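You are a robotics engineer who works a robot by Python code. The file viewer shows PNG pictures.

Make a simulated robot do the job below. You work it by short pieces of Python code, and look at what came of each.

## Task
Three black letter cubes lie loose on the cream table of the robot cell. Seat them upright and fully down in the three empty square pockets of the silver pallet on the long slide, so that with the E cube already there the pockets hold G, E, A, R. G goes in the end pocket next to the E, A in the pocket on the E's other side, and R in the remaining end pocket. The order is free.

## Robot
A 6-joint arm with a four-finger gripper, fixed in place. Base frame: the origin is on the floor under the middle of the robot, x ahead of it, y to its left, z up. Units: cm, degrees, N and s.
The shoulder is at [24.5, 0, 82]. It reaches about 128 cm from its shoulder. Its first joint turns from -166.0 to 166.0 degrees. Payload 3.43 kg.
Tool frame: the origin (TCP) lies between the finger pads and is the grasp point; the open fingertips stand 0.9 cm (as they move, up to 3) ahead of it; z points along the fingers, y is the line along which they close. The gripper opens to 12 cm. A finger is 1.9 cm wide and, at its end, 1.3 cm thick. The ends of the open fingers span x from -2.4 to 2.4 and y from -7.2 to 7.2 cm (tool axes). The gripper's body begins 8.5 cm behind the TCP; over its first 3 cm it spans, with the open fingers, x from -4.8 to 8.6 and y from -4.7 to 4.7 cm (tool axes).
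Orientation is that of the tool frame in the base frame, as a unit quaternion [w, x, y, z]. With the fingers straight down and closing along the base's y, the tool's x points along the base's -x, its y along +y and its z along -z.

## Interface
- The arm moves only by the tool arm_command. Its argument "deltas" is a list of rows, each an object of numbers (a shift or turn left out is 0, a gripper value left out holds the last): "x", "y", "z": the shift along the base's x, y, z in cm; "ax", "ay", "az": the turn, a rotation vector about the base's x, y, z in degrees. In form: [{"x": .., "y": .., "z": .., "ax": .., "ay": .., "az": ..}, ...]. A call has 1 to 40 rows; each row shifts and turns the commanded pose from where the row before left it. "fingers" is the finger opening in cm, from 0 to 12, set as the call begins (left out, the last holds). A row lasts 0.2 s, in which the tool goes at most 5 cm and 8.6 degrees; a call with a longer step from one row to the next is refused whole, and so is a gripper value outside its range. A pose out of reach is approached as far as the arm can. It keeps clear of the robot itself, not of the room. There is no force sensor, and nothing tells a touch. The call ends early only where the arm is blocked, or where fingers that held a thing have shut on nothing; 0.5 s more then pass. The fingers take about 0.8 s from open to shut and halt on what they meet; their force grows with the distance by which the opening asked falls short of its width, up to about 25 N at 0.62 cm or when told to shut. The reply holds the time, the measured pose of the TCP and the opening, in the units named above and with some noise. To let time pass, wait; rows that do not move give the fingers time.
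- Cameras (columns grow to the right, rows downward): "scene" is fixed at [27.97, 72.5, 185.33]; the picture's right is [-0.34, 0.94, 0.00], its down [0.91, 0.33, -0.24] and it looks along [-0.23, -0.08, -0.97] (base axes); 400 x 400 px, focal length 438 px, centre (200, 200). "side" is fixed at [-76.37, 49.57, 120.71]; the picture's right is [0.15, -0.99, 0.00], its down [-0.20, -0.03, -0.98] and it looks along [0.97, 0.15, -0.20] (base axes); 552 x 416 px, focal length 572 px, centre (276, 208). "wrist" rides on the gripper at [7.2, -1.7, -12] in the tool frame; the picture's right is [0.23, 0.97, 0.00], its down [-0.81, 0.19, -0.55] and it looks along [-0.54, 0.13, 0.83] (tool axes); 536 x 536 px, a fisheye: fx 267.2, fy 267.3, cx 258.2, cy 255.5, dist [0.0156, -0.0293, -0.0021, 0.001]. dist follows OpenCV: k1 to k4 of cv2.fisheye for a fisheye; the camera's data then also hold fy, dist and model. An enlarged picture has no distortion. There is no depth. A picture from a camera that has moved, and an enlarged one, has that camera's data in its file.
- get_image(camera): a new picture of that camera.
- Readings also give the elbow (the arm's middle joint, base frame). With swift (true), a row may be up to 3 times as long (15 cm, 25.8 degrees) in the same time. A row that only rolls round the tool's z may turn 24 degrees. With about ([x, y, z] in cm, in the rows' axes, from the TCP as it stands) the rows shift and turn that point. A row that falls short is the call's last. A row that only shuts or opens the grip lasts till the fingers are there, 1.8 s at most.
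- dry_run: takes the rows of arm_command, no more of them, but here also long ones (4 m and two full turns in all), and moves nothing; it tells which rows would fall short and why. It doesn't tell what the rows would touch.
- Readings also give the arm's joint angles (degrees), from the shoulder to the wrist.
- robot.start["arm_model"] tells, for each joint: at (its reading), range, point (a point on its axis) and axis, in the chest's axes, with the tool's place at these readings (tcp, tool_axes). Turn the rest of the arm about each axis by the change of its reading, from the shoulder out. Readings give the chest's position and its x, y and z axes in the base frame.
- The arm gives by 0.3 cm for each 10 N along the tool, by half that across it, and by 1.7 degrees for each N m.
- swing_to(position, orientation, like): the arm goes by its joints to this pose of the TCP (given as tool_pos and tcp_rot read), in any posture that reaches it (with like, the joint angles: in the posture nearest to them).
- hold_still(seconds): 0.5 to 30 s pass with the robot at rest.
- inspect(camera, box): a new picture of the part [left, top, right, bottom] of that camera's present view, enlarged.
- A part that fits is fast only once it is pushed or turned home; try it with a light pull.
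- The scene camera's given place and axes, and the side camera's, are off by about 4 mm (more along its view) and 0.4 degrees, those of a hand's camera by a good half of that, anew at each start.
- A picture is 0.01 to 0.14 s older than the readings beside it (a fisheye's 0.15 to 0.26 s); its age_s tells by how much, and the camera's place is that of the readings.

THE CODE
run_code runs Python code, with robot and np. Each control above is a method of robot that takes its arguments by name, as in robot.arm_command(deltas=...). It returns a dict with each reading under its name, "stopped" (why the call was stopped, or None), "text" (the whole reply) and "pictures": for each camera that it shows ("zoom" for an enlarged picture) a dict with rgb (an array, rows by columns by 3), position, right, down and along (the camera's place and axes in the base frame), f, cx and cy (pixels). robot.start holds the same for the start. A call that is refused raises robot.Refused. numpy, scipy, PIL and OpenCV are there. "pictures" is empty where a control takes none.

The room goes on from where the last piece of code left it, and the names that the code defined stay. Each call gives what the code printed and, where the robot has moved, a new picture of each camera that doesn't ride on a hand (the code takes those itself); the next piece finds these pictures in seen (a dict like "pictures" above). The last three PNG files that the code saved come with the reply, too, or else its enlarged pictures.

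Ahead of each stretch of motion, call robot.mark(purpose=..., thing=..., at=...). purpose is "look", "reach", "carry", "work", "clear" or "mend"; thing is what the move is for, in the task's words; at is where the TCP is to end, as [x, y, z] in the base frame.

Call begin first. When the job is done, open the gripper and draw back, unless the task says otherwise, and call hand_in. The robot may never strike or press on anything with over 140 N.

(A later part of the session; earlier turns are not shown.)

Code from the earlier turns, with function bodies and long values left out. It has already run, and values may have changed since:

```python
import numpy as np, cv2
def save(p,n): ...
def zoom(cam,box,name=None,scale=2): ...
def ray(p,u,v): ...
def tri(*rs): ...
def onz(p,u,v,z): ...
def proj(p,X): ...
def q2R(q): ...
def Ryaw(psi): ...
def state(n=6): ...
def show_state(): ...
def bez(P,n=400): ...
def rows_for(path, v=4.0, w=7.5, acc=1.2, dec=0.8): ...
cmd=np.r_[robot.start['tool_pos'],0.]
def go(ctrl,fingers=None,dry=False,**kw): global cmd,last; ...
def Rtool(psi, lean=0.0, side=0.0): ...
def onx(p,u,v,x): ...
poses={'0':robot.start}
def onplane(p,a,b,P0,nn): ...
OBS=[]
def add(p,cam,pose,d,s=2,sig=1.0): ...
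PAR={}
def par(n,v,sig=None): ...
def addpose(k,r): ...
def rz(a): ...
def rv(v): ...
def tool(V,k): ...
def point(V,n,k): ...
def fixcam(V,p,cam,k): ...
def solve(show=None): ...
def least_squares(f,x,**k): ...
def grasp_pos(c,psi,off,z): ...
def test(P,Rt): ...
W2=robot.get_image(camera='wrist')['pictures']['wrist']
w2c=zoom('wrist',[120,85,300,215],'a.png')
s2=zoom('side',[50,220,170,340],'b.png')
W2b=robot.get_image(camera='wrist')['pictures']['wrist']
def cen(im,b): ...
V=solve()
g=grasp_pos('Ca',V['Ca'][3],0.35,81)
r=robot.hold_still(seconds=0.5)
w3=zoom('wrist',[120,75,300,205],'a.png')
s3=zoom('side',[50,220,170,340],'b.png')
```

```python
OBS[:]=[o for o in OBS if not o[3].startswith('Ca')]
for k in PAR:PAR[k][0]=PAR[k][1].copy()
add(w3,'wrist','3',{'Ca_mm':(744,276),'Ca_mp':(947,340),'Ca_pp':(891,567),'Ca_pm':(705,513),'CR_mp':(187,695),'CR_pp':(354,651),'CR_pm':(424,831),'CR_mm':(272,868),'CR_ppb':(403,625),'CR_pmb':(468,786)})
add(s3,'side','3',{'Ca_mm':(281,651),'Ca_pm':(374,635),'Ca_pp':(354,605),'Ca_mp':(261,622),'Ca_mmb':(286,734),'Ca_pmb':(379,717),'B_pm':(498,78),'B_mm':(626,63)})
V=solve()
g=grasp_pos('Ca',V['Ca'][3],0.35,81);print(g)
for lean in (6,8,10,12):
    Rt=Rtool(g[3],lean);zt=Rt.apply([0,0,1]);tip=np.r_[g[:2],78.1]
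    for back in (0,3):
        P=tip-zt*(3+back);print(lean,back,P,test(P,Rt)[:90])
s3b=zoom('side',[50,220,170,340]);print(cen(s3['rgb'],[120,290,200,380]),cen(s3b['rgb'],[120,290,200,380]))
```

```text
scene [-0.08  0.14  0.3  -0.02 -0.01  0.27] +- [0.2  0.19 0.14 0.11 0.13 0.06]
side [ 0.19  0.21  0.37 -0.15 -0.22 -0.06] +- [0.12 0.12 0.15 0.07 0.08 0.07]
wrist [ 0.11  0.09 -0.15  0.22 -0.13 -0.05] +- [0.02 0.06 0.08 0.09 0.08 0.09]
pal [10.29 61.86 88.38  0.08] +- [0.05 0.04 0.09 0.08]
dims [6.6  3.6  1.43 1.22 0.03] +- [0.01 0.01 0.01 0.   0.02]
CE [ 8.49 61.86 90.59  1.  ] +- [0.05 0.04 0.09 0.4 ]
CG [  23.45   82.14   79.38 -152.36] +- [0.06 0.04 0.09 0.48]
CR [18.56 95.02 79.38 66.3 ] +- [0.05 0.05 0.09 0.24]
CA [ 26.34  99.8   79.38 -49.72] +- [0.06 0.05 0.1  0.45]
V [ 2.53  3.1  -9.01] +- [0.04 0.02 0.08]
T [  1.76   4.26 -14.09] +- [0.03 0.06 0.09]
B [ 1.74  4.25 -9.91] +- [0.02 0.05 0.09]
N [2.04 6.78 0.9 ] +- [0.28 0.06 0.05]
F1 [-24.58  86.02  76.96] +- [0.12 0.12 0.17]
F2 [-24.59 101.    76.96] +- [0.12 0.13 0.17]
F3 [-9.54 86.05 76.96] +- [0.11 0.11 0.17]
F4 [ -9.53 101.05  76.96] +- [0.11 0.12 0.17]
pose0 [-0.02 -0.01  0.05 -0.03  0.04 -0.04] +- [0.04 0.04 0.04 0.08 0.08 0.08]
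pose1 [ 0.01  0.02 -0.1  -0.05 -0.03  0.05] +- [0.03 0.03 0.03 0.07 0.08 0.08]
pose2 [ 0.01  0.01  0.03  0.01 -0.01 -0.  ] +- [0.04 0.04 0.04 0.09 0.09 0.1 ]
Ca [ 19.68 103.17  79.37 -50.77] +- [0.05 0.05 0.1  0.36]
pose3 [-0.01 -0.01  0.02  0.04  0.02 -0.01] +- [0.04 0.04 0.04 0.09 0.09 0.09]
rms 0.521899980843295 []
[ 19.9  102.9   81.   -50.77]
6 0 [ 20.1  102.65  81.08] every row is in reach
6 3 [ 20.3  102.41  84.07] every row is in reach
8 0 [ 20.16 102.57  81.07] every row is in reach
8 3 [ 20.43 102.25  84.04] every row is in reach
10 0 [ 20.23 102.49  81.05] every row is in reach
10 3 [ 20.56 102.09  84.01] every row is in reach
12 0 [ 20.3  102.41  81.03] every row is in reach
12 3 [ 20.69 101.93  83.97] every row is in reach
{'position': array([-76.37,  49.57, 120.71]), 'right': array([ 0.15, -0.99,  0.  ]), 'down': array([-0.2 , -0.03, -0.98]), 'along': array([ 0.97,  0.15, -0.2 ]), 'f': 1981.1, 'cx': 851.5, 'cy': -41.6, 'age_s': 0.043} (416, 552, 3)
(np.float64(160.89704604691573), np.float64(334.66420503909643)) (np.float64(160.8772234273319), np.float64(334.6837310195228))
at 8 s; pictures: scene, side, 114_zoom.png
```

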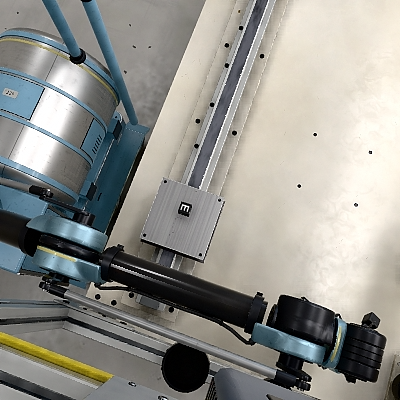

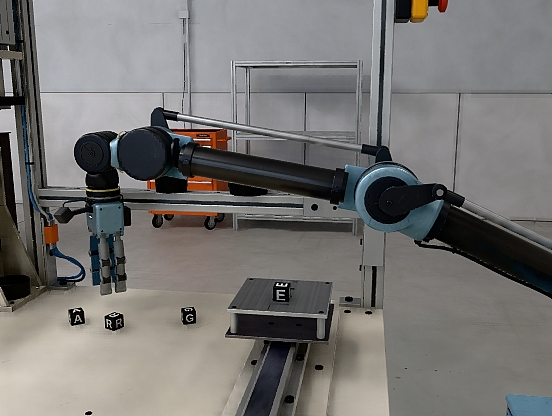

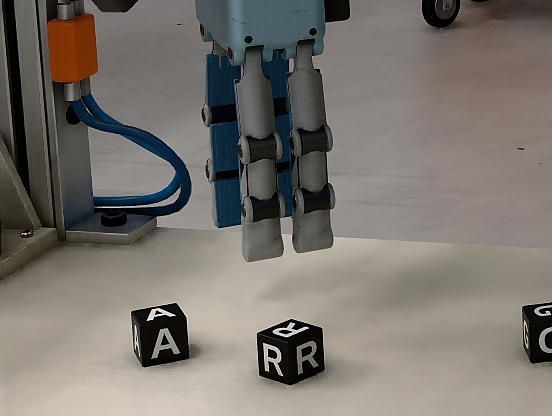

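```python
cmd=np.r_[cmd[:4],0.]
def rows_for(path,v=4.0,w=7.8,acc=1.2,dec=0.8):
    d=np.diff(path,axis=0);ds=np.maximum(np.linalg.norm(d[:,:3],axis=1),np.linalg.norm(d[:,3:],axis=1)*v/w)+1e-9
    s=np.r_[0,np.cumsum(ds)];L=s[-1];sm=(s[1:]+s[:-1])/2
    vel=np.minimum(v,np.minimum(np.sqrt(2*acc*sm),np.sqrt(2*dec*(L-sm))))
    t=np.r_[0,np.cumsum(ds/vel)];n=int(np.ceil(t[-1]));tt=np.linspace(0,t[-1],n+1)
    Q=np.stack([np.interp(tt,t,path[:,i]) for i in range(path.shape[1])],1);rows=[]
    for a,b in zip(Q[:-1],Q[1:]):
        e=(Rtool(*b[3:])*Rtool(*a[3:]).inv()).as_rotvec(degrees=True)
        rows.append(dict(zip(('x','y','z','ax','ay','az'),map(float,np.r_[b[:3]-a[:3],e]))))
    return rows,Q
def grasp_pose(c,psi,off,lean,tipz):
    tip=np.r_[V[c][:2]+(rz(psi)@[off,0,0])[:2],tipz]
    return np.r_[tip-3*Rtool(psi,lean).apply([0,0,1]),psi,lean]
gA=grasp_pose('Ca',-50.7,0.22,8,77.9);print(gA)
ctrl=[gA+[0.6,-0.6,3.9,0,0],gA+[0.2,-0.2,2.5,0,0],gA]
rows,Q=rows_for(bez([cmd]+ctrl),v=2.5,dec=.5);txt=robot.dry_run(deltas=rows)['text'];print(txt)
if txt.startswith('every'):
    robot.mark(purpose='reach',thing='A cube',at=gA[:3].round(1).tolist())
    r=go(ctrl,v=2.5,dec=.5);addpose('4',r)
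    w4=zoom('wrist',[185,145,355,315],'a.png')
    s4=zoom('side',[30,230,150,350],'b.png')
    print(2*proj(fixcam({**V,'pose4':np.zeros(6)},w4,'wrist','4'),np.array([point(V,'Ca_'+c,'3') for c in('mm','mp','pp','pm')])))
```

```text
[ 20.08 102.68  80.87 -50.7    8.  ]
every row is in reach
7 rows None cmd [ 20.08 102.68  80.87 -50.7    8.  ]
time_s: 9.4
tool_pos: [20.17, 102.56, 80.76]
tcp_rot: [-0.063, 0.427, 0.902, 0.031]
width: 5.47
joint angles: [-92.1, 67.3, 0.0, 84.8, 4.1, 83.5, 142.5]
elbow: [23.0, 45.82, 101.08]
joints allow a turn about the tool's z of: [30.0, -310.0]
chest position: [25.4, -0.01, 81.66]
chest axes: [[0.9999, 0.0, -0.0132], [0.0, 1.0, -0.0002], [0.0132, 0.0002, 0.9999]]
zyx [-50.94   5.     6.32]
{'position': array([ 15.23, 105.68,  93.71]), 'right': array([0.61, 0.79, 0.03]), 'down': array([ 0.71, -0.56,  0.43]), 'along': array([ 0.36, -0.24, -0.9 ]), 'f': 765.2, 'cx': 227.7, 'cy': 353.3, 'age_s': 0.248} (536, 536, 3)
{'position': array([-76.37,  49.57, 120.71]), 'right': array([ 0.15, -0.99,  0.  ]), 'down': array([-0.2 , -0.03, -0.98]), 'along': array([ 0.97,  0.15, -0.2 ]), 'f': 1981.1, 'cx': 920.8, 'cy': -76.3, 'age_s': 0.022} (416, 552, 3)
[[378.4  389.91]
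 [622.86 444.92]
 [558.61 667.56]
 [328.62 620.46]]
at 9 s; pictures: scene, side, a.png, b.png
```

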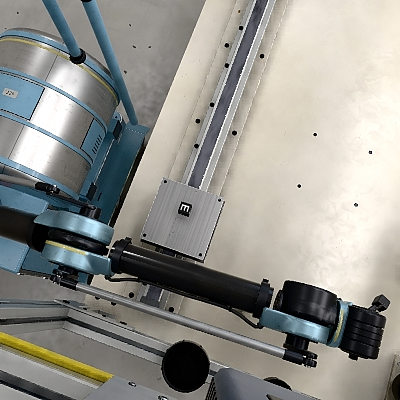

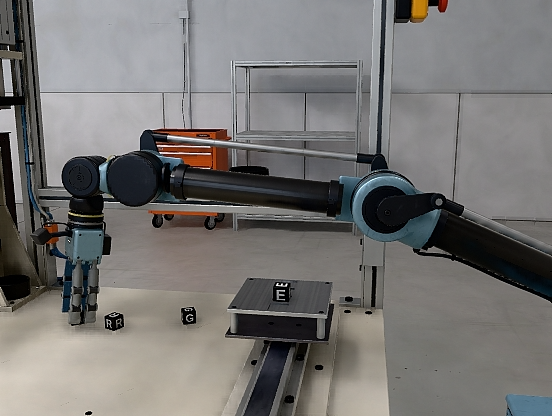

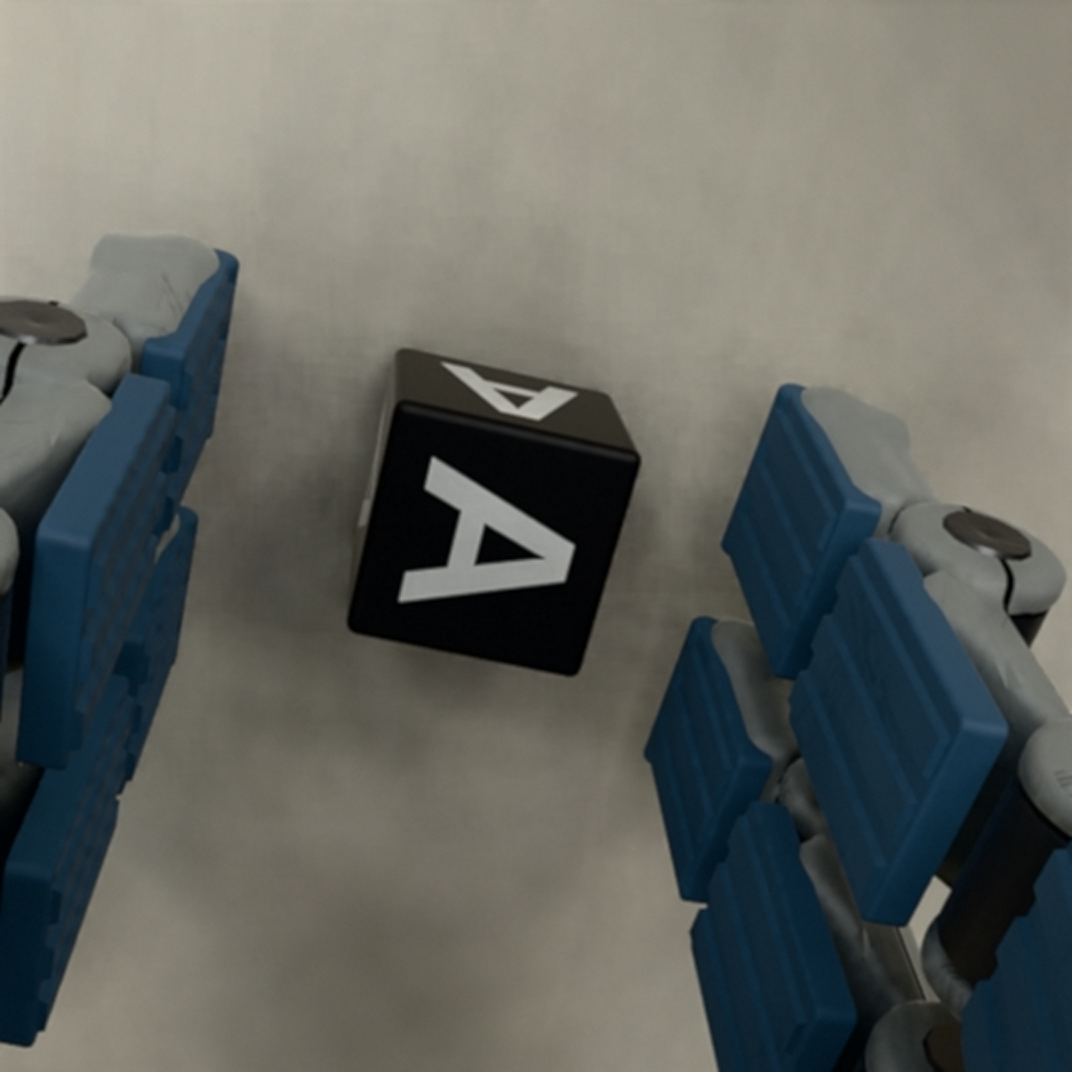

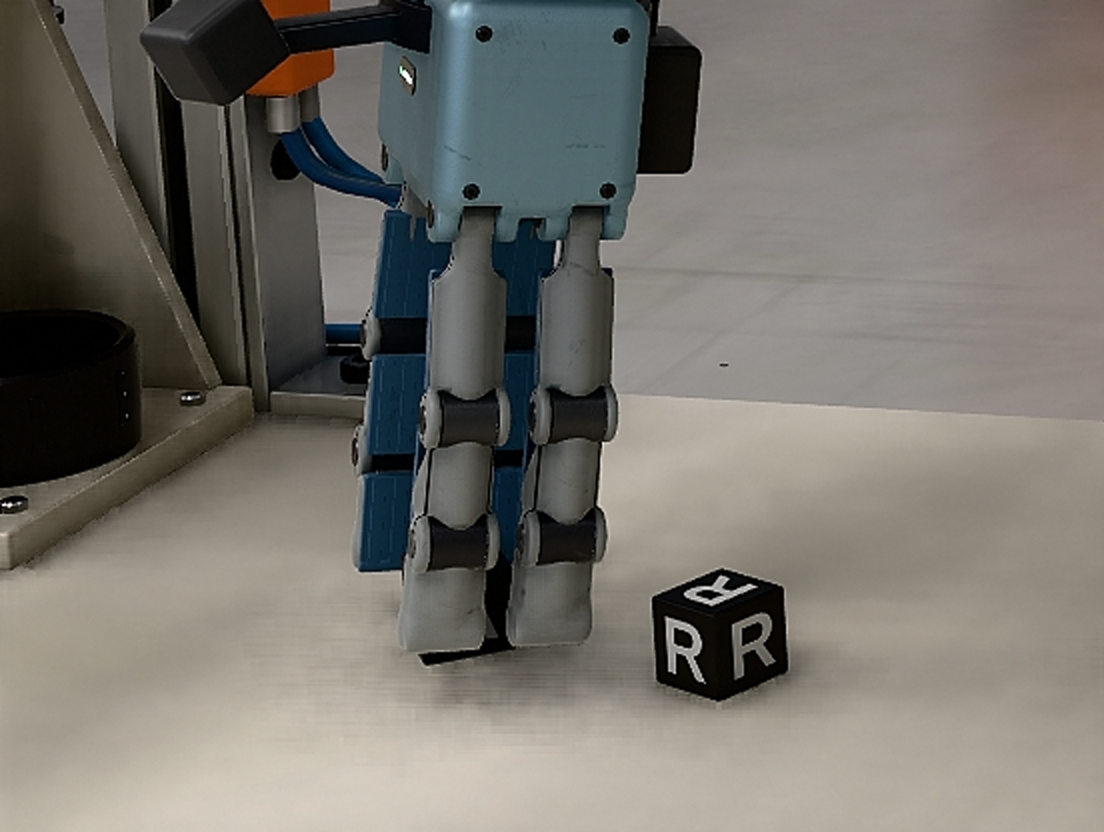

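```python
w4b=zoom('wrist',[185,145,355,315],'a.png')
print(cen(w4['rgb'],[150,150,322,345]),cen(w4b['rgb'],[150,150,322,345]))
robot.mark(purpose='reach',thing='A cube',at=gA[:3].round(1).tolist())
r=robot.arm_command(deltas=[{}],fingers=1.6);print(r['text']);addpose('5',r)
w5=zoom('wrist',[185,145,355,315],'b.png')
s5=zoom('side',[30,230,150,350],'c.png')
```

```text
{'position': array([ 15.23, 105.68,  93.71]), 'right': array([0.61, 0.79, 0.03]), 'down': array([ 0.71, -0.56,  0.43]), 'along': array([ 0.36, -0.24, -0.9 ]), 'f': 765.2, 'cx': 227.7, 'cy': 353.3, 'age_s': 0.248} (536, 536, 3)
(np.float64(245.89741347905283), np.float64(259.0869945355191)) (np.float64(246.0468207665608), np.float64(259.82268665534303))
time_s: 10.2
tool_pos: [20.04, 102.51, 80.75]
tcp_rot: [-0.064, 0.427, 0.902, 0.031]
width: 2.52
joint angles: [-92.1, 67.1, 0.0, 85.1, 4.2, 83.5, 142.5]
elbow: [22.85, 46.02, 101.44]
joints allow a turn about the tool's z of: [30.0, -310.0]
chest position: [25.4, -0.01, 81.66]
chest axes: [[0.9999, 0.0, -0.0132], [0.0, 1.0, -0.0001], [0.0132, 0.0001, 0.9999]]
{'position': array([ 15.06, 105.63,  93.61]), 'right': array([0.61, 0.79, 0.03]), 'down': array([ 0.71, -0.56,  0.43]), 'along': array([ 0.36, -0.24, -0.9 ]), 'f': 765.2, 'cx': 227.7, 'cy': 353.3, 'age_s': 0.249} (536, 536, 3)
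{'position': array([-76.37,  49.57, 120.71]), 'right': array([ 0.15, -0.99,  0.  ]), 'down': array([-0.2 , -0.03, -0.98]), 'along': array([ 0.97,  0.15, -0.2 ]), 'f': 1981.1, 'cx': 920.8, 'cy': -76.3, 'age_s': 0.023} (416, 552, 3)
at 10 s; pictures: scene, side, a.png, b.png, c.png
```

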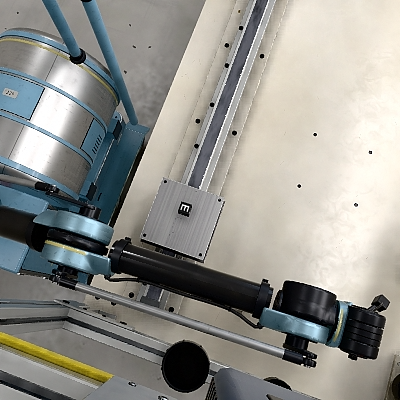

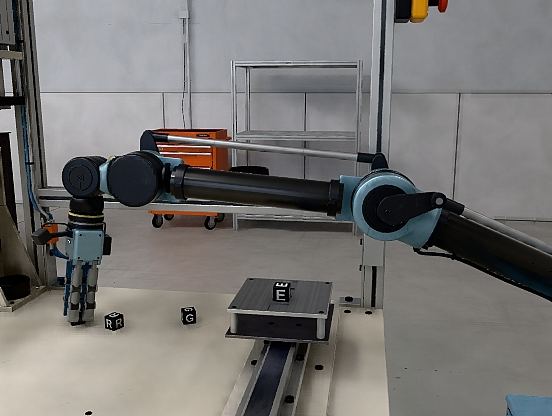

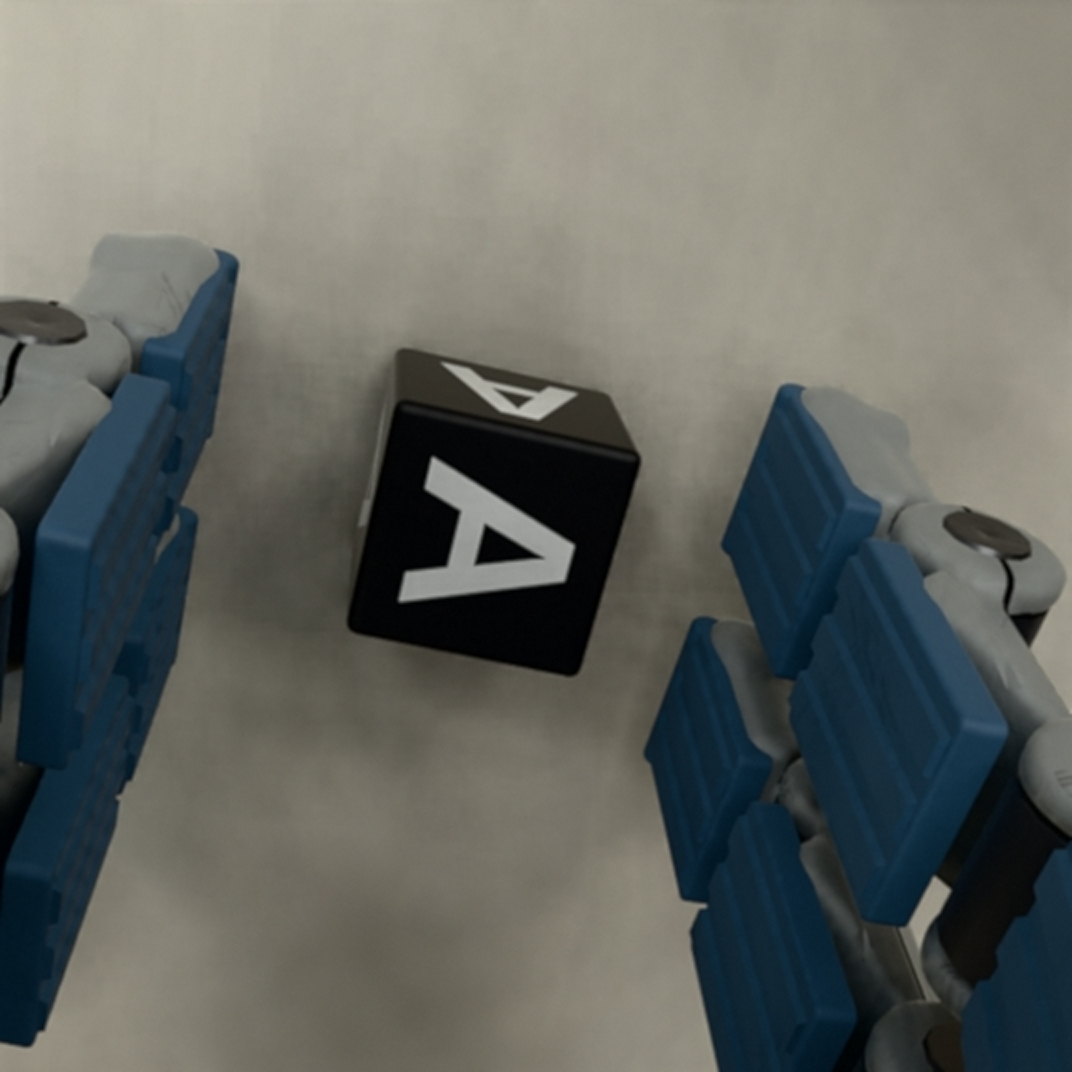

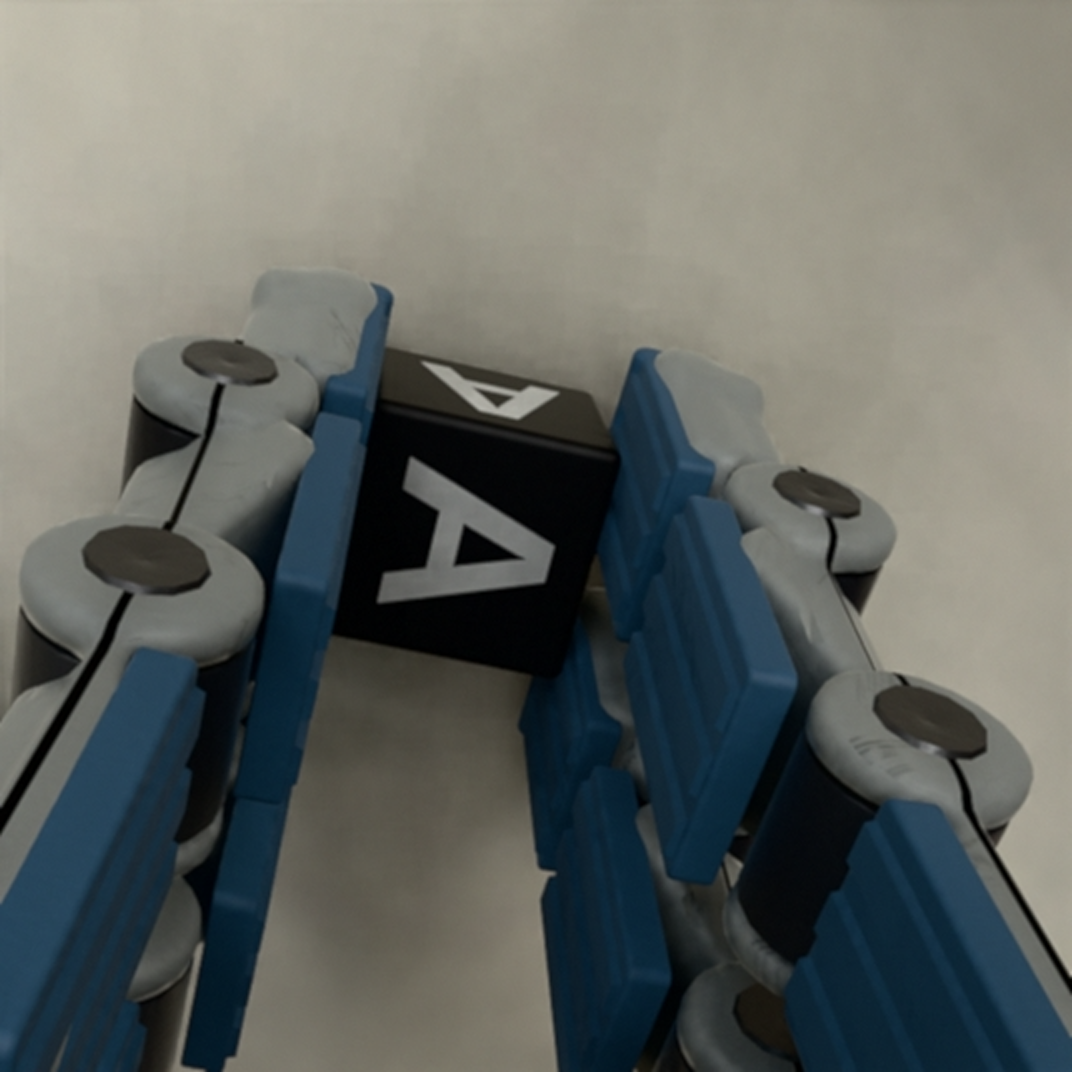

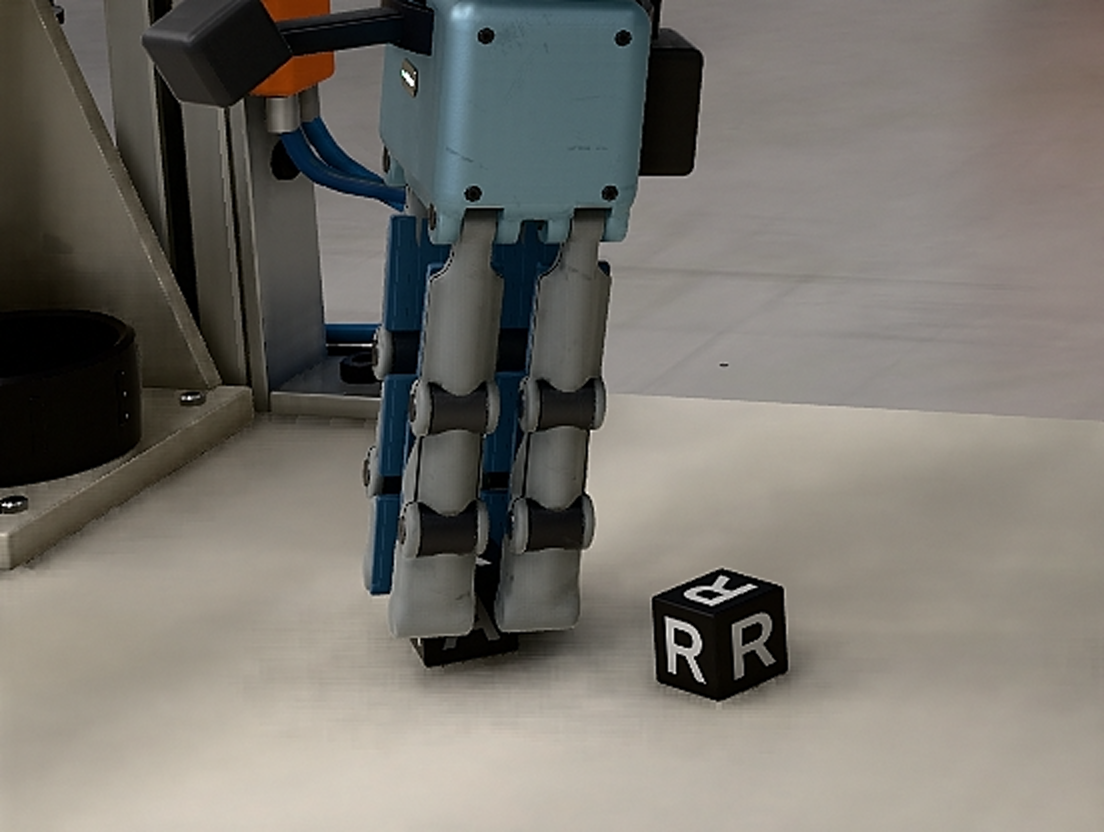

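```python
ctrl=[[20.2,101.3,90,-50.7,8],[15,82,101,-15,8],[12.8,61.9,102,0,8],[12.75,61.88,93.9,0,8]]
rows,Q=rows_for(bez([cmd]+ctrl),v=4.2,dec=.6);txt=robot.dry_run(deltas=rows)['text'];print(Q,txt)
if txt.startswith('every'):
    robot.mark(purpose='carry',thing='A cube',at=[12.7,61.9,92.0])
    r=go(ctrl,v=4.2,dec=.6);addpose('6',r)
    w6=zoom('wrist',[165,105,375,315],'a.png')
    s6=zoom('side',[215,215,345,325],'b.png')
    t6=zoom('scene',[130,170,230,270],'c.png')
```

```text
[[ 20.08 102.68  80.87 -50.7    8.  ]
 [ 20.08 102.52  81.6  -50.62   8.  ]
 [ 19.98 101.82  83.4  -49.77   8.  ]
 [ 19.63 100.08  85.97 -47.24   8.  ]
 [ 19.02  97.2   88.81 -42.89   8.  ]
 [ 18.31  93.87  91.25 -37.95   8.  ]
 [ 17.57  90.3   93.32 -32.83   8.  ]
 [ 16.83  86.57  95.07 -27.68   8.  ]
 [ 16.09  82.71  96.52 -22.59   8.  ]
 [ 15.37  78.74  97.65 -17.61   8.  ]
 [ 14.66  74.68  98.41 -12.81   8.  ]
 [ 14.03  70.78  98.71  -8.48   8.  ]
 [ 13.52  67.45  98.49  -5.04   8.  ]
 [ 13.14  64.8   97.75  -2.5    8.  ]
 [ 12.9   62.99  96.57  -0.9    8.  ]
 [ 12.79  62.12  95.26  -0.19   8.  ]
 [ 12.75  61.9   94.3   -0.01   8.  ]
 [ 12.75  61.88  93.9    0.     8.  ]] every row is in reach
17 rows None cmd [12.75 61.88 93.9   0.    8.  ]
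time_s: 14.0
tool_pos: [12.5, 61.74, 93.86]
tcp_rot: [-0.069, 0.0, 0.998, 0.001]
width: 2.52
joint angles: [-99.4, 11.8, 0.0, 106.5, 7.1, 88.7, 99.4]
elbow: [22.9, 9.93, 130.66]
joints allow a turn about the tool's z of: [70.0, -270.0]
chest position: [25.4, -0.01, 81.66]
chest axes: [[0.9999, 0.0, -0.0132], [0.0, 1.0, -0.0001], [0.0132, 0.0001, 0.9999]]
zyx [-0.01  7.91  0.12]
{'position': array([  6.84,  59.93, 106.73]), 'right': array([-0.23,  0.97,  0.03]), 'down': array([0.88, 0.19, 0.44]), 'along': array([ 0.42,  0.13, -0.9 ]), 'f': 570.4, 'cx': 233.7, 'cy': 393.5, 'age_s': 0.254} (536, 536, 3)
{'position': array([-76.37,  49.57, 120.71]), 'right': array([ 0.15, -0.99,  0.  ]), 'down': array([-0.2 , -0.03, -0.98]), 'along': array([ 0.97,  0.15, -0.2 ]), 'f': 2161.2, 'cx': 260.9, 'cy': -26.5, 'age_s': 0.028} (416, 552, 3)
{'position': array([ 27.97,  72.5 , 185.33]), 'right': array([-0.34,  0.94,  0.  ]), 'down': array([ 0.91,  0.33, -0.24]), 'along': array([-0.23, -0.08, -0.97]), 'f': 1750.8, 'cx': 280.0, 'cy': 120.0, 'age_s': 0.032} (400, 400, 3)
at 14 s; pictures: scene, side, a.png, b.png, c.png
```

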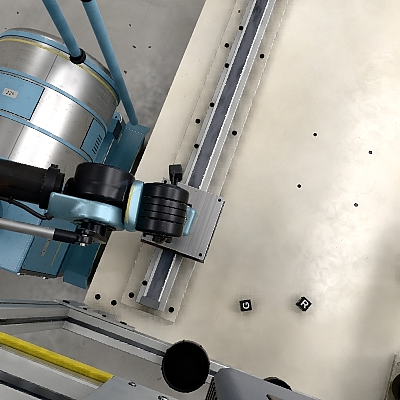

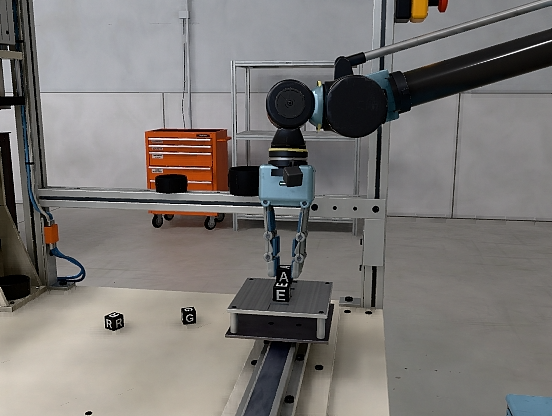

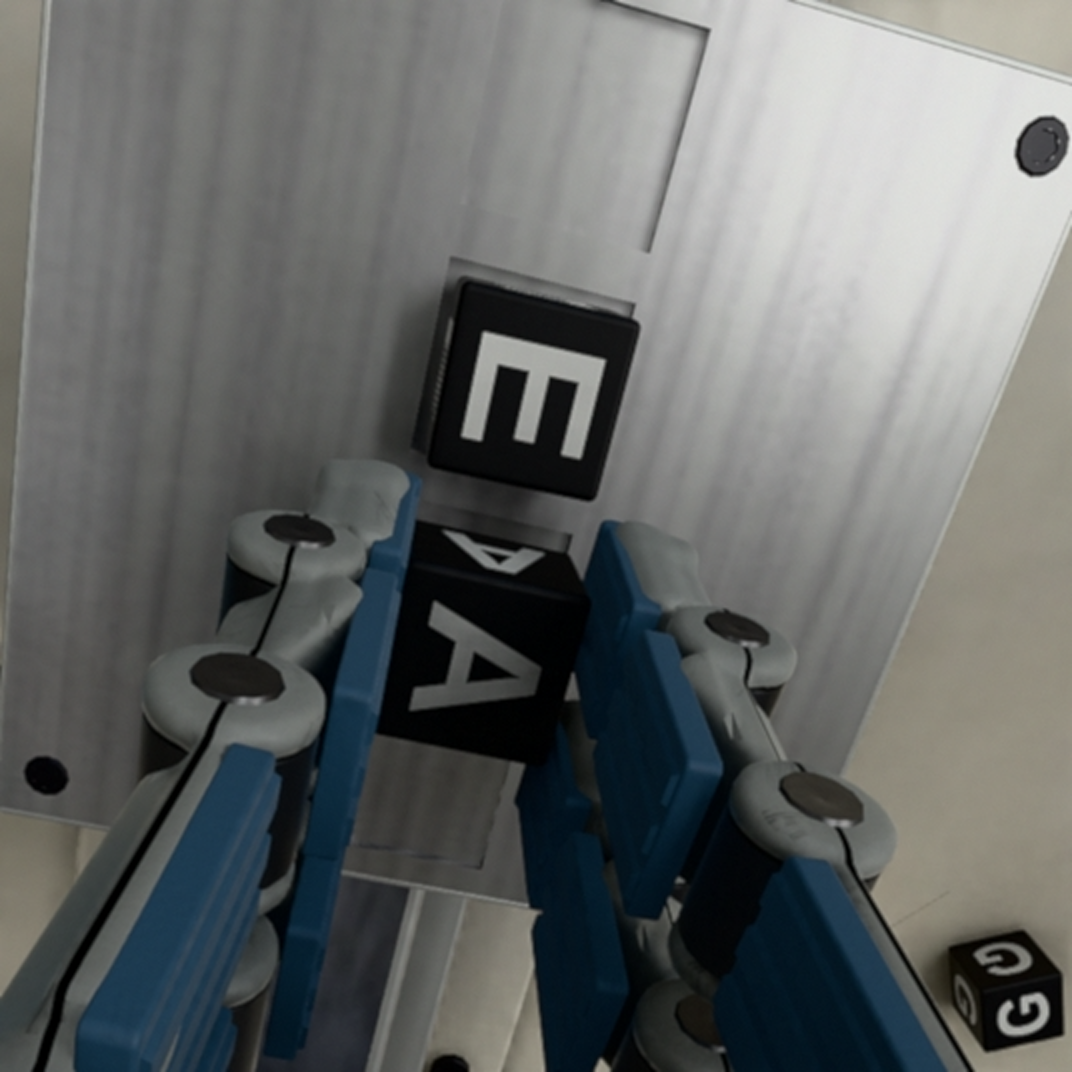

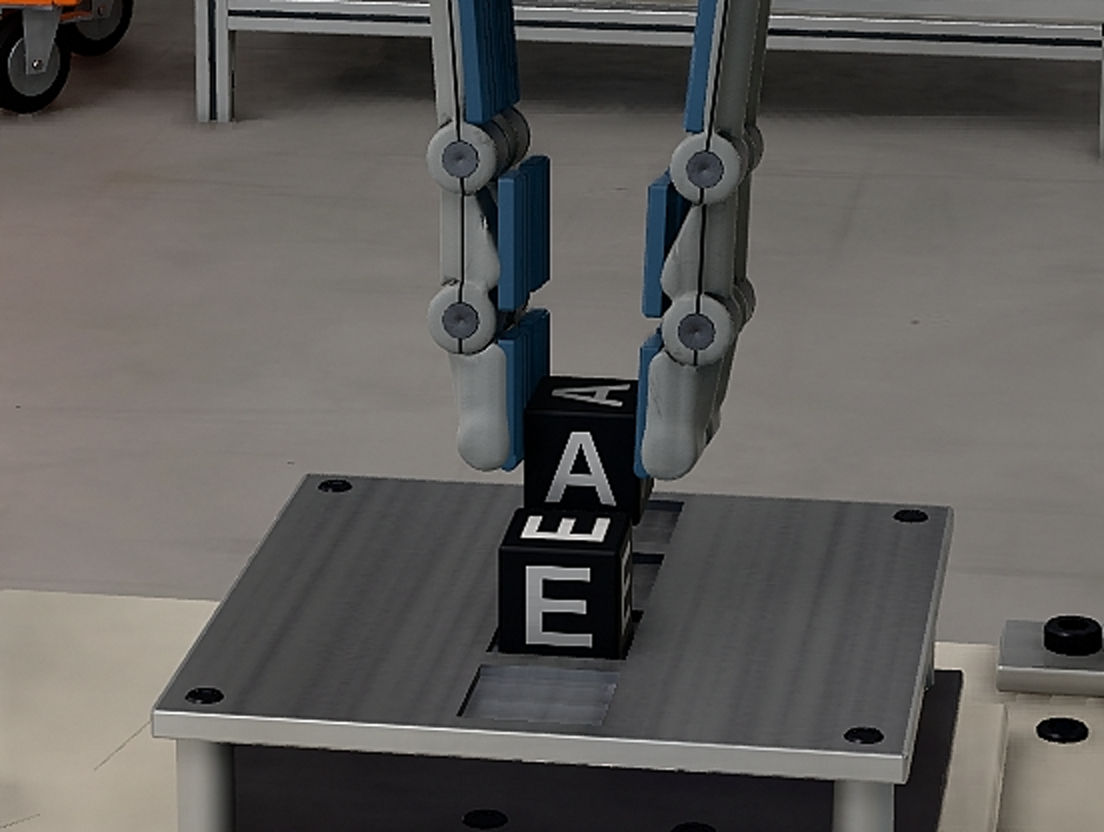

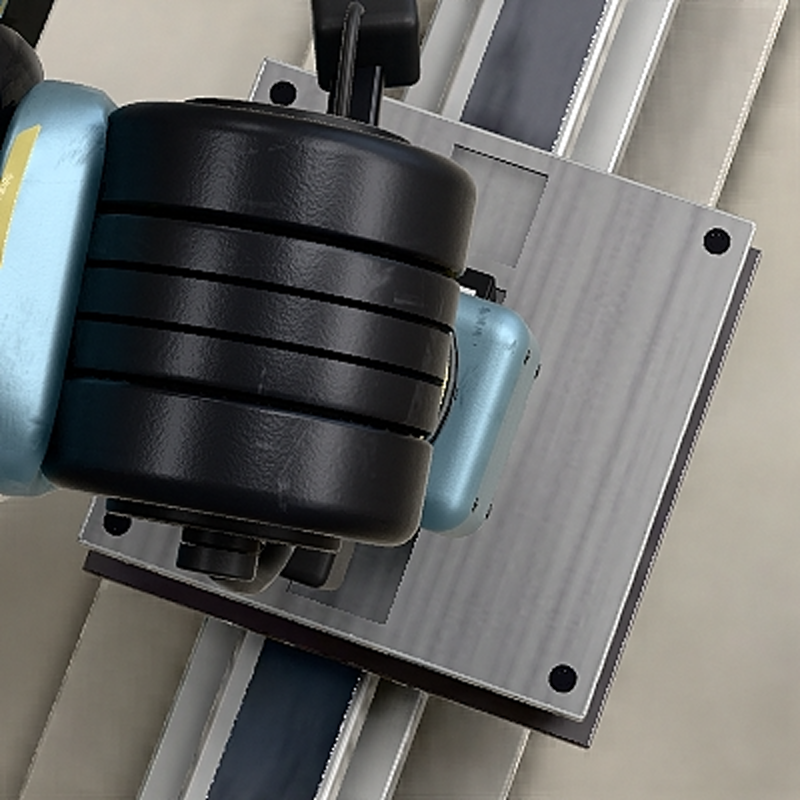

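```python
def wpose(k,r):
    poses[k]=r;par('pose'+k,np.zeros(6),[.12,.12,.12,.15,.15,.15])
wpose('6w',poses['6']);wpose('4w',poses['4'])
par('HA',[-.45,0,-1.45,0,0,-8],[1,.05,1,1,.5,1])
add(w4b,'wrist','4w',{'Ca_mm':(397,400),'Ca_mp':(641,456),'Ca_pp':(578,678),'Ca_pm':(347,630),'Ca_mmb':(397,347),'Ca_mpb':(609,392)})
add(s4,'side','4',{'T_pm':(484,34),'T_mm':(621,36),'B_pm':(471,191),'B_mm':(608,190)})
add(s5,'side','5',{'T_pm':(486,36),'T_mm':(623,38),'B_pm':(473,193),'B_mm':(610,192),'HA_mmb':(425,668),'HA_pmb':(518,651)})
add(w5,'wrist','5',{'HA_mp':(621,457),'HA_pp':(557,680),'HA_mpb':(590,392),'HA_mm':(376,401),'HA_pm':(326,632)})
add(w6,'wrist','6w',{'HA_mp':(590,600),'HA_pp':(543,766),'HA_mpb':(567,551),'S_mp':(1042,146),'S_pm':(46,775),'PG_mp':(711,29),'PG_pp':(650,253),'PE_mm':(450,257),'PE_mp':(636,304),'PE_pm':(411,447),'PA_mp':(572,535),'PR_pp':(483,868),'CE_mm':(463,278),'CE_mp':(641,321),'CE_pp':(595,502),'CE_pm':(427,464),'CG_mp':(984,1052),'CG_mm':(1064,1038)})
add(s6,'side','6',{'HA_mp':(524,411),'HA_pp':(542,375),'HA_mmb':(637,524),'S_mp':(204,695),'S_mm':(863,735),'S_pp':(334,485),'S_pm':(910,515)})
V=solve(show=['wrist','pal','dims','CE','CG','CR','Ca','HA','pose6','pose6w','pose5','pose4w'])
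def report(H,P,k):
    B=np.array([point(V,f'{H}_{c}b',k) for c in('mm','mp','pp','pm')]);Pk=np.array([point(V,f'{P}_{c}',k) for c in('mm','mp','pp','pm')])
    print(k,'cube bottom',B.tolist() and B,'centre',B.mean(0),'pocket',Pk.mean(0),'need',Pk.mean(0)-B.mean(0),'tcp',tool(V,k)[0],'tcp goal',tool(V,k)[0]+Pk.mean(0)-B.mean(0))
report('HA','PA','6');report('HA','PA','6w')
w6b=zoom('wrist',[165,105,375,315],'a.png')
```

```text
wrist [ 0.11  0.12 -0.09  0.22 -0.12 -0.  ] +- [0.02 0.05 0.07 0.08 0.07 0.08]
pal [10.32 61.81 88.32  0.02] +- [0.04 0.03 0.08 0.07]
dims [6.6  3.6  1.43 1.22 0.03] +- [0.01 0.01 0.   0.   0.02]
CE [ 8.51 61.81 90.54  0.95] +- [0.04 0.03 0.09 0.3 ]
CG [  23.51   82.09   79.3  -152.55] +- [0.05 0.04 0.09 0.46]
CR [18.63 94.97 79.3  66.26] +- [0.04 0.04 0.09 0.24]
Ca [ 19.75 103.13  79.29 -50.65] +- [0.05 0.04 0.09 0.25]
pose5 [-0.    0.01  0.02 -0.05  0.01 -0.  ] +- [0.05 0.04 0.03 0.09 0.1  0.1 ]
pose6 [-0.    0.07  0.02  0.01 -0.   -0.01] +- [0.05 0.03 0.04 0.1  0.1  0.1 ]
pose6w [ 0.06 -0.01  0.14  0.04  0.05  0.08] +- [0.04 0.03 0.05 0.11 0.12 0.09]
pose4w [-0.16 -0.09 -0.04  0.02 -0.01 -0.02] +- [0.04 0.04 0.07 0.14 0.14 0.14]
HA [-0.48 -0.02 -1.53 -0.03 -0.4  -7.74] +- [0.04 0.02 0.09 0.31 0.32 0.41]
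rms 0.5534241103482163 []
6 cube bottom [[10.59 60.56 90.  ]
 [10.59 63.   89.98]
 [13.03 63.   89.98]
 [13.03 60.55 89.99]] centre [11.81 61.78 89.99] pocket [12.12 61.81 88.32] need [ 0.31  0.04 -1.66] tcp [12.5  61.81 93.88] tcp goal [12.81 61.84 92.22]
6w cube bottom [[10.64 60.48 90.11]
 [10.64 62.92 90.1 ]
 [13.08 62.92 90.09]
 [13.09 60.48 90.1 ]] centre [11.86 61.7  90.1 ] pocket [12.12 61.81 88.32] need [ 0.26  0.12 -1.78] tcp [12.56 61.73 94.  ] tcp goal [12.82 61.84 92.22]
{'position': array([  6.84,  59.93, 106.73]), 'right': array([-0.23,  0.97,  0.03]), 'down': array([0.88, 0.19, 0.44]), 'along': array([ 0.42,  0.13, -0.9 ]), 'f': 570.4, 'cx': 233.7, 'cy': 393.5, 'age_s': 0.254} (536, 536, 3)
at 14 s; pictures: a.png
```

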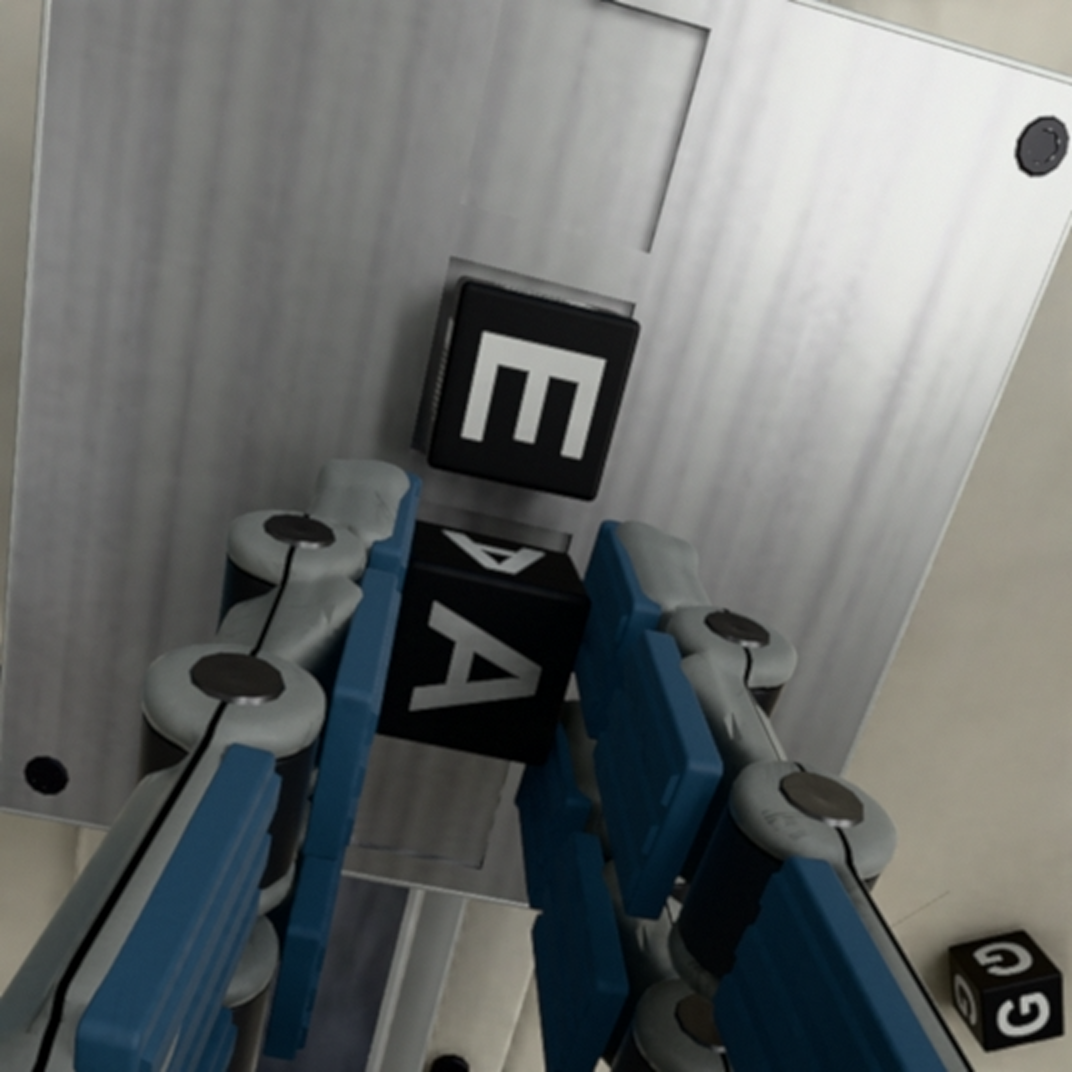

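```python
robot.mark(purpose='carry',thing='A cube',at=[12.8,61.8,92.0])
r=go([cmd+[.27,.05,-.4,0,0],cmd+[.27,.05,-1.45,0,0]],acc=.5,dec=.25);addpose('7',r);wpose('7w',r)
w7=zoom('wrist',[205,150,325,280],'a.png')
s7=zoom('side',[245,255,325,315],'b.png')
```

```text
5 rows None cmd [13.02 61.93 92.45  0.    8.  ]
time_s: 15.2
tool_pos: [12.82, 61.82, 92.41]
tcp_rot: [-0.069, 0.001, 0.998, 0.001]
width: 2.52
joint angles: [-99.1, 12.3, 0.0, 108.3, 7.1, 88.7, 99.1]
elbow: [22.76, 10.22, 130.62]
joints allow a turn about the tool's z of: [70.0, -270.0]
chest position: [25.4, -0.01, 81.66]
chest axes: [[0.9999, 0.0, -0.0132], [0.0, 1.0, -0.0001], [0.0132, 0.0001, 0.9999]]
zyx [-0.12  7.91  0.12]
{'position': array([  7.2 ,  60.15, 105.37]), 'right': array([-0.23,  0.97,  0.03]), 'down': array([0.88, 0.19, 0.44]), 'along': array([ 0.42,  0.13, -0.9 ]), 'f': 1033.2, 'cx': 238.6, 'cy': 438.8, 'age_s': 0.222} (536, 536, 3)
{'position': array([-76.37,  49.57, 120.71]), 'right': array([ 0.15, -0.99,  0.  ]), 'down': array([-0.2 , -0.03, -0.98]), 'along': array([ 0.97,  0.15, -0.2 ]), 'f': 3943.2, 'cx': 213.9, 'cy': -323.3, 'age_s': 0.029} (416, 552, 3)
at 15 s; pictures: scene, side, a.png, b.png
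```

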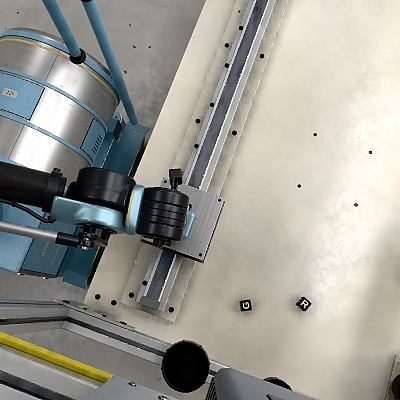

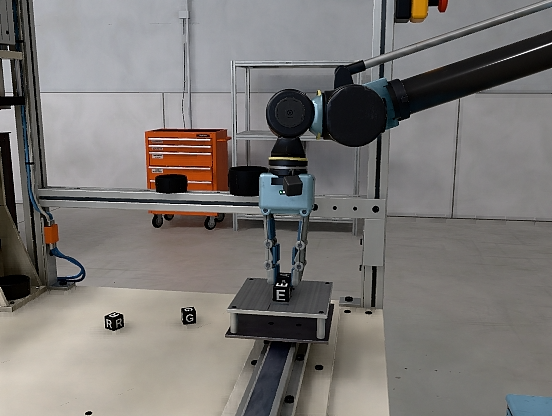

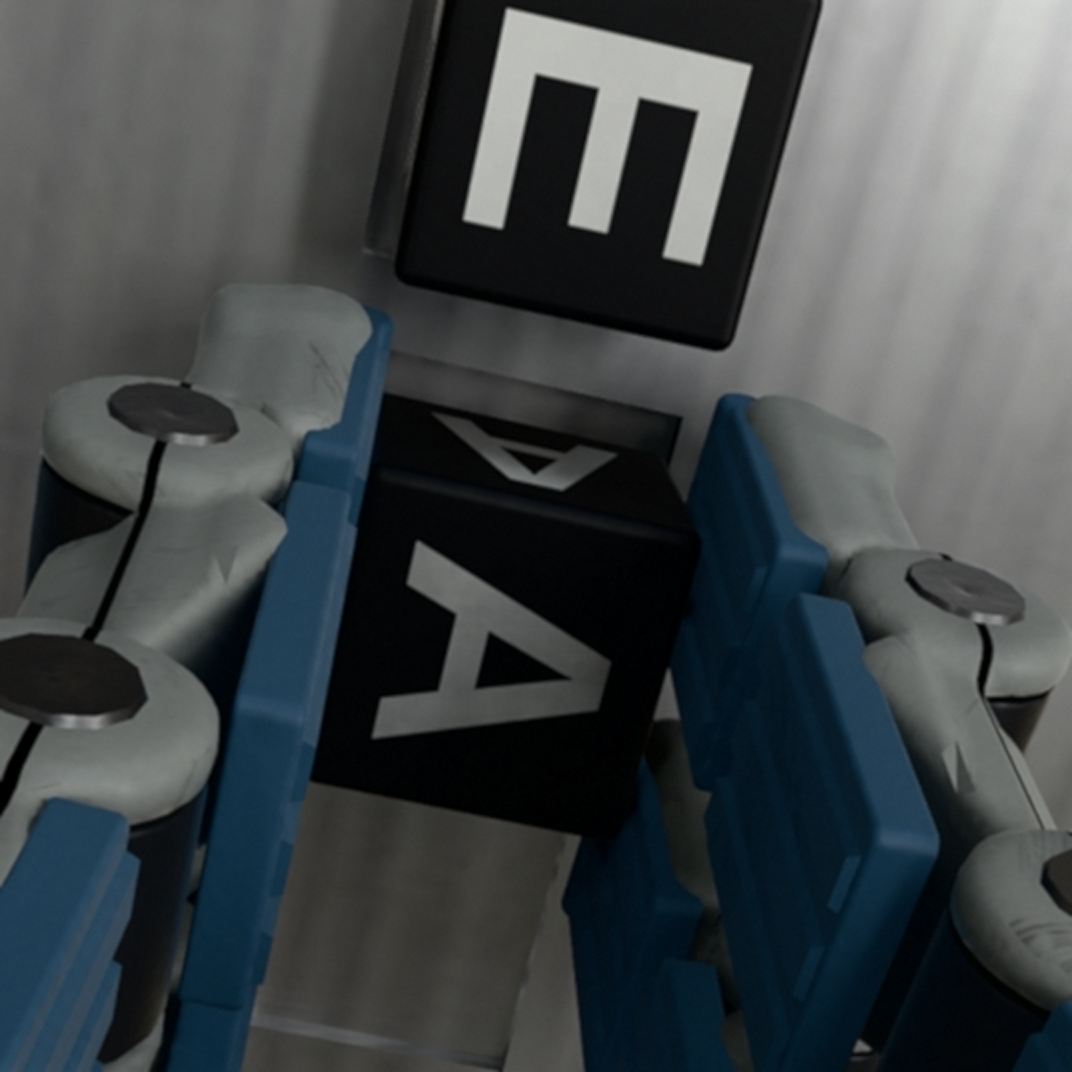

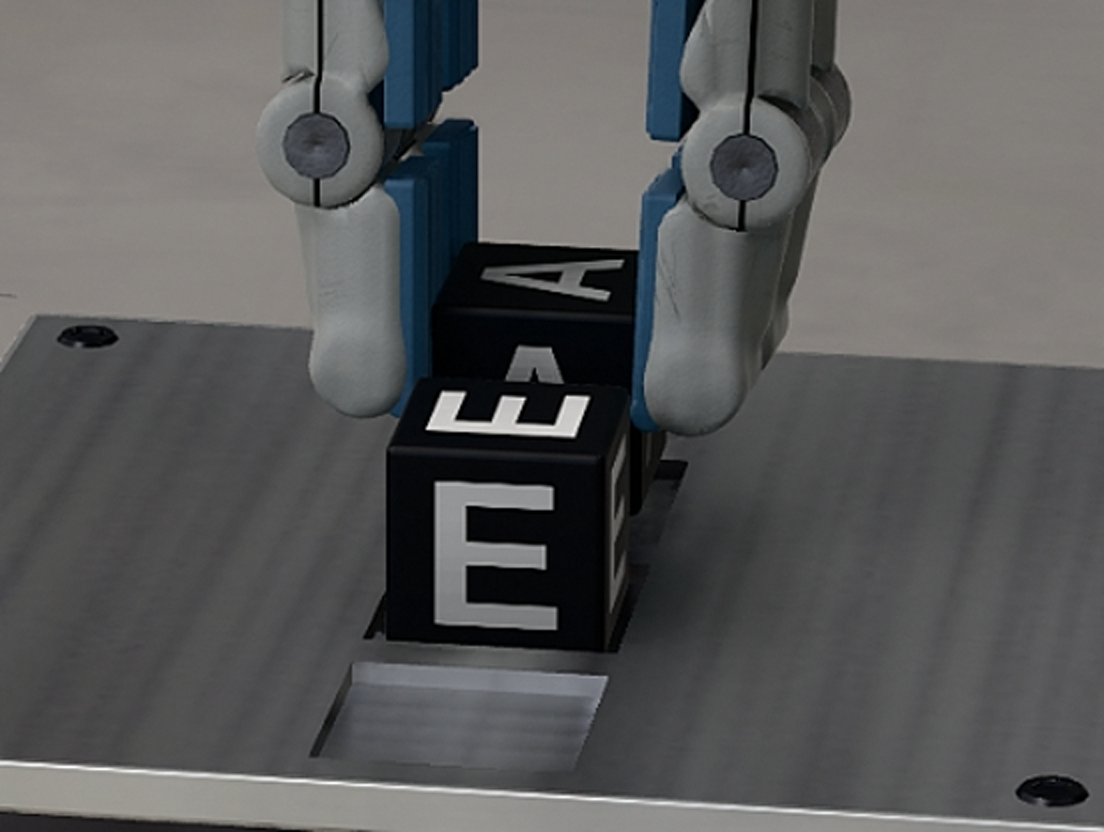

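```python
r=go([cmd+[-.02,0,-.5,0,0]],acc=.3,dec=.2);addpose('8',r)
w8=zoom('wrist',[205,150,325,280],'a.png')
s8=zoom('side',[245,255,325,315],'b.png')
q=fixcam(V,s8,'side','0');print(2*proj(q,np.array([point(V,'CE_'+c,'0')+[3.6,0,0] for c in('mp','pp','mm')])),2*proj(q,np.array([point(V,'CE_'+c,'0') for c in('mp','pp','mm')])))
```

```text
3 rows None cmd [13.   61.93 91.95  0.    8.  ]
time_s: 16.1
tool_pos: [12.84, 61.94, 91.95]
tcp_rot: [-0.07, 0.0, 0.998, 0.001]
width: 2.52
joint angles: [-99.1, 12.5, 0.0, 108.9, 7.1, 88.8, 99.0]
elbow: [23.1, 10.49, 130.73]
joints allow a turn about the tool's z of: [70.0, -270.0]
chest position: [25.4, -0.02, 81.66]
chest axes: [[0.9999, 0.0, -0.0132], [0.0, 1.0, 0.0], [0.0132, 0.0, 0.9999]]
zyx [-0.01  8.02  0.12]
{'position': array([  7.09,  60.24, 104.82]), 'right': array([-0.23,  0.97,  0.03]), 'down': array([0.88, 0.19, 0.44]), 'along': array([ 0.42,  0.13, -0.9 ]), 'f': 1033.2, 'cx': 238.6, 'cy': 438.8, 'age_s': 0.24} (536, 536, 3)
{'position': array([-76.37,  49.57, 120.71]), 'right': array([ 0.15, -0.99,  0.  ]), 'down': array([-0.2 , -0.03, -0.98]), 'along': array([ 0.97,  0.15, -0.2 ]), 'f': 3943.2, 'cx': 213.9, 'cy': -323.3, 'age_s': 0.047} (416, 552, 3)
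[[436.51 345.39]
 [464.61 280.  ]
 [644.3  354.97]] [[387.07 447.86]
 [417.54 377.3 ]
 [602.88 458.21]]
at 16 s; pictures: scene, side, a.png, b.png
```

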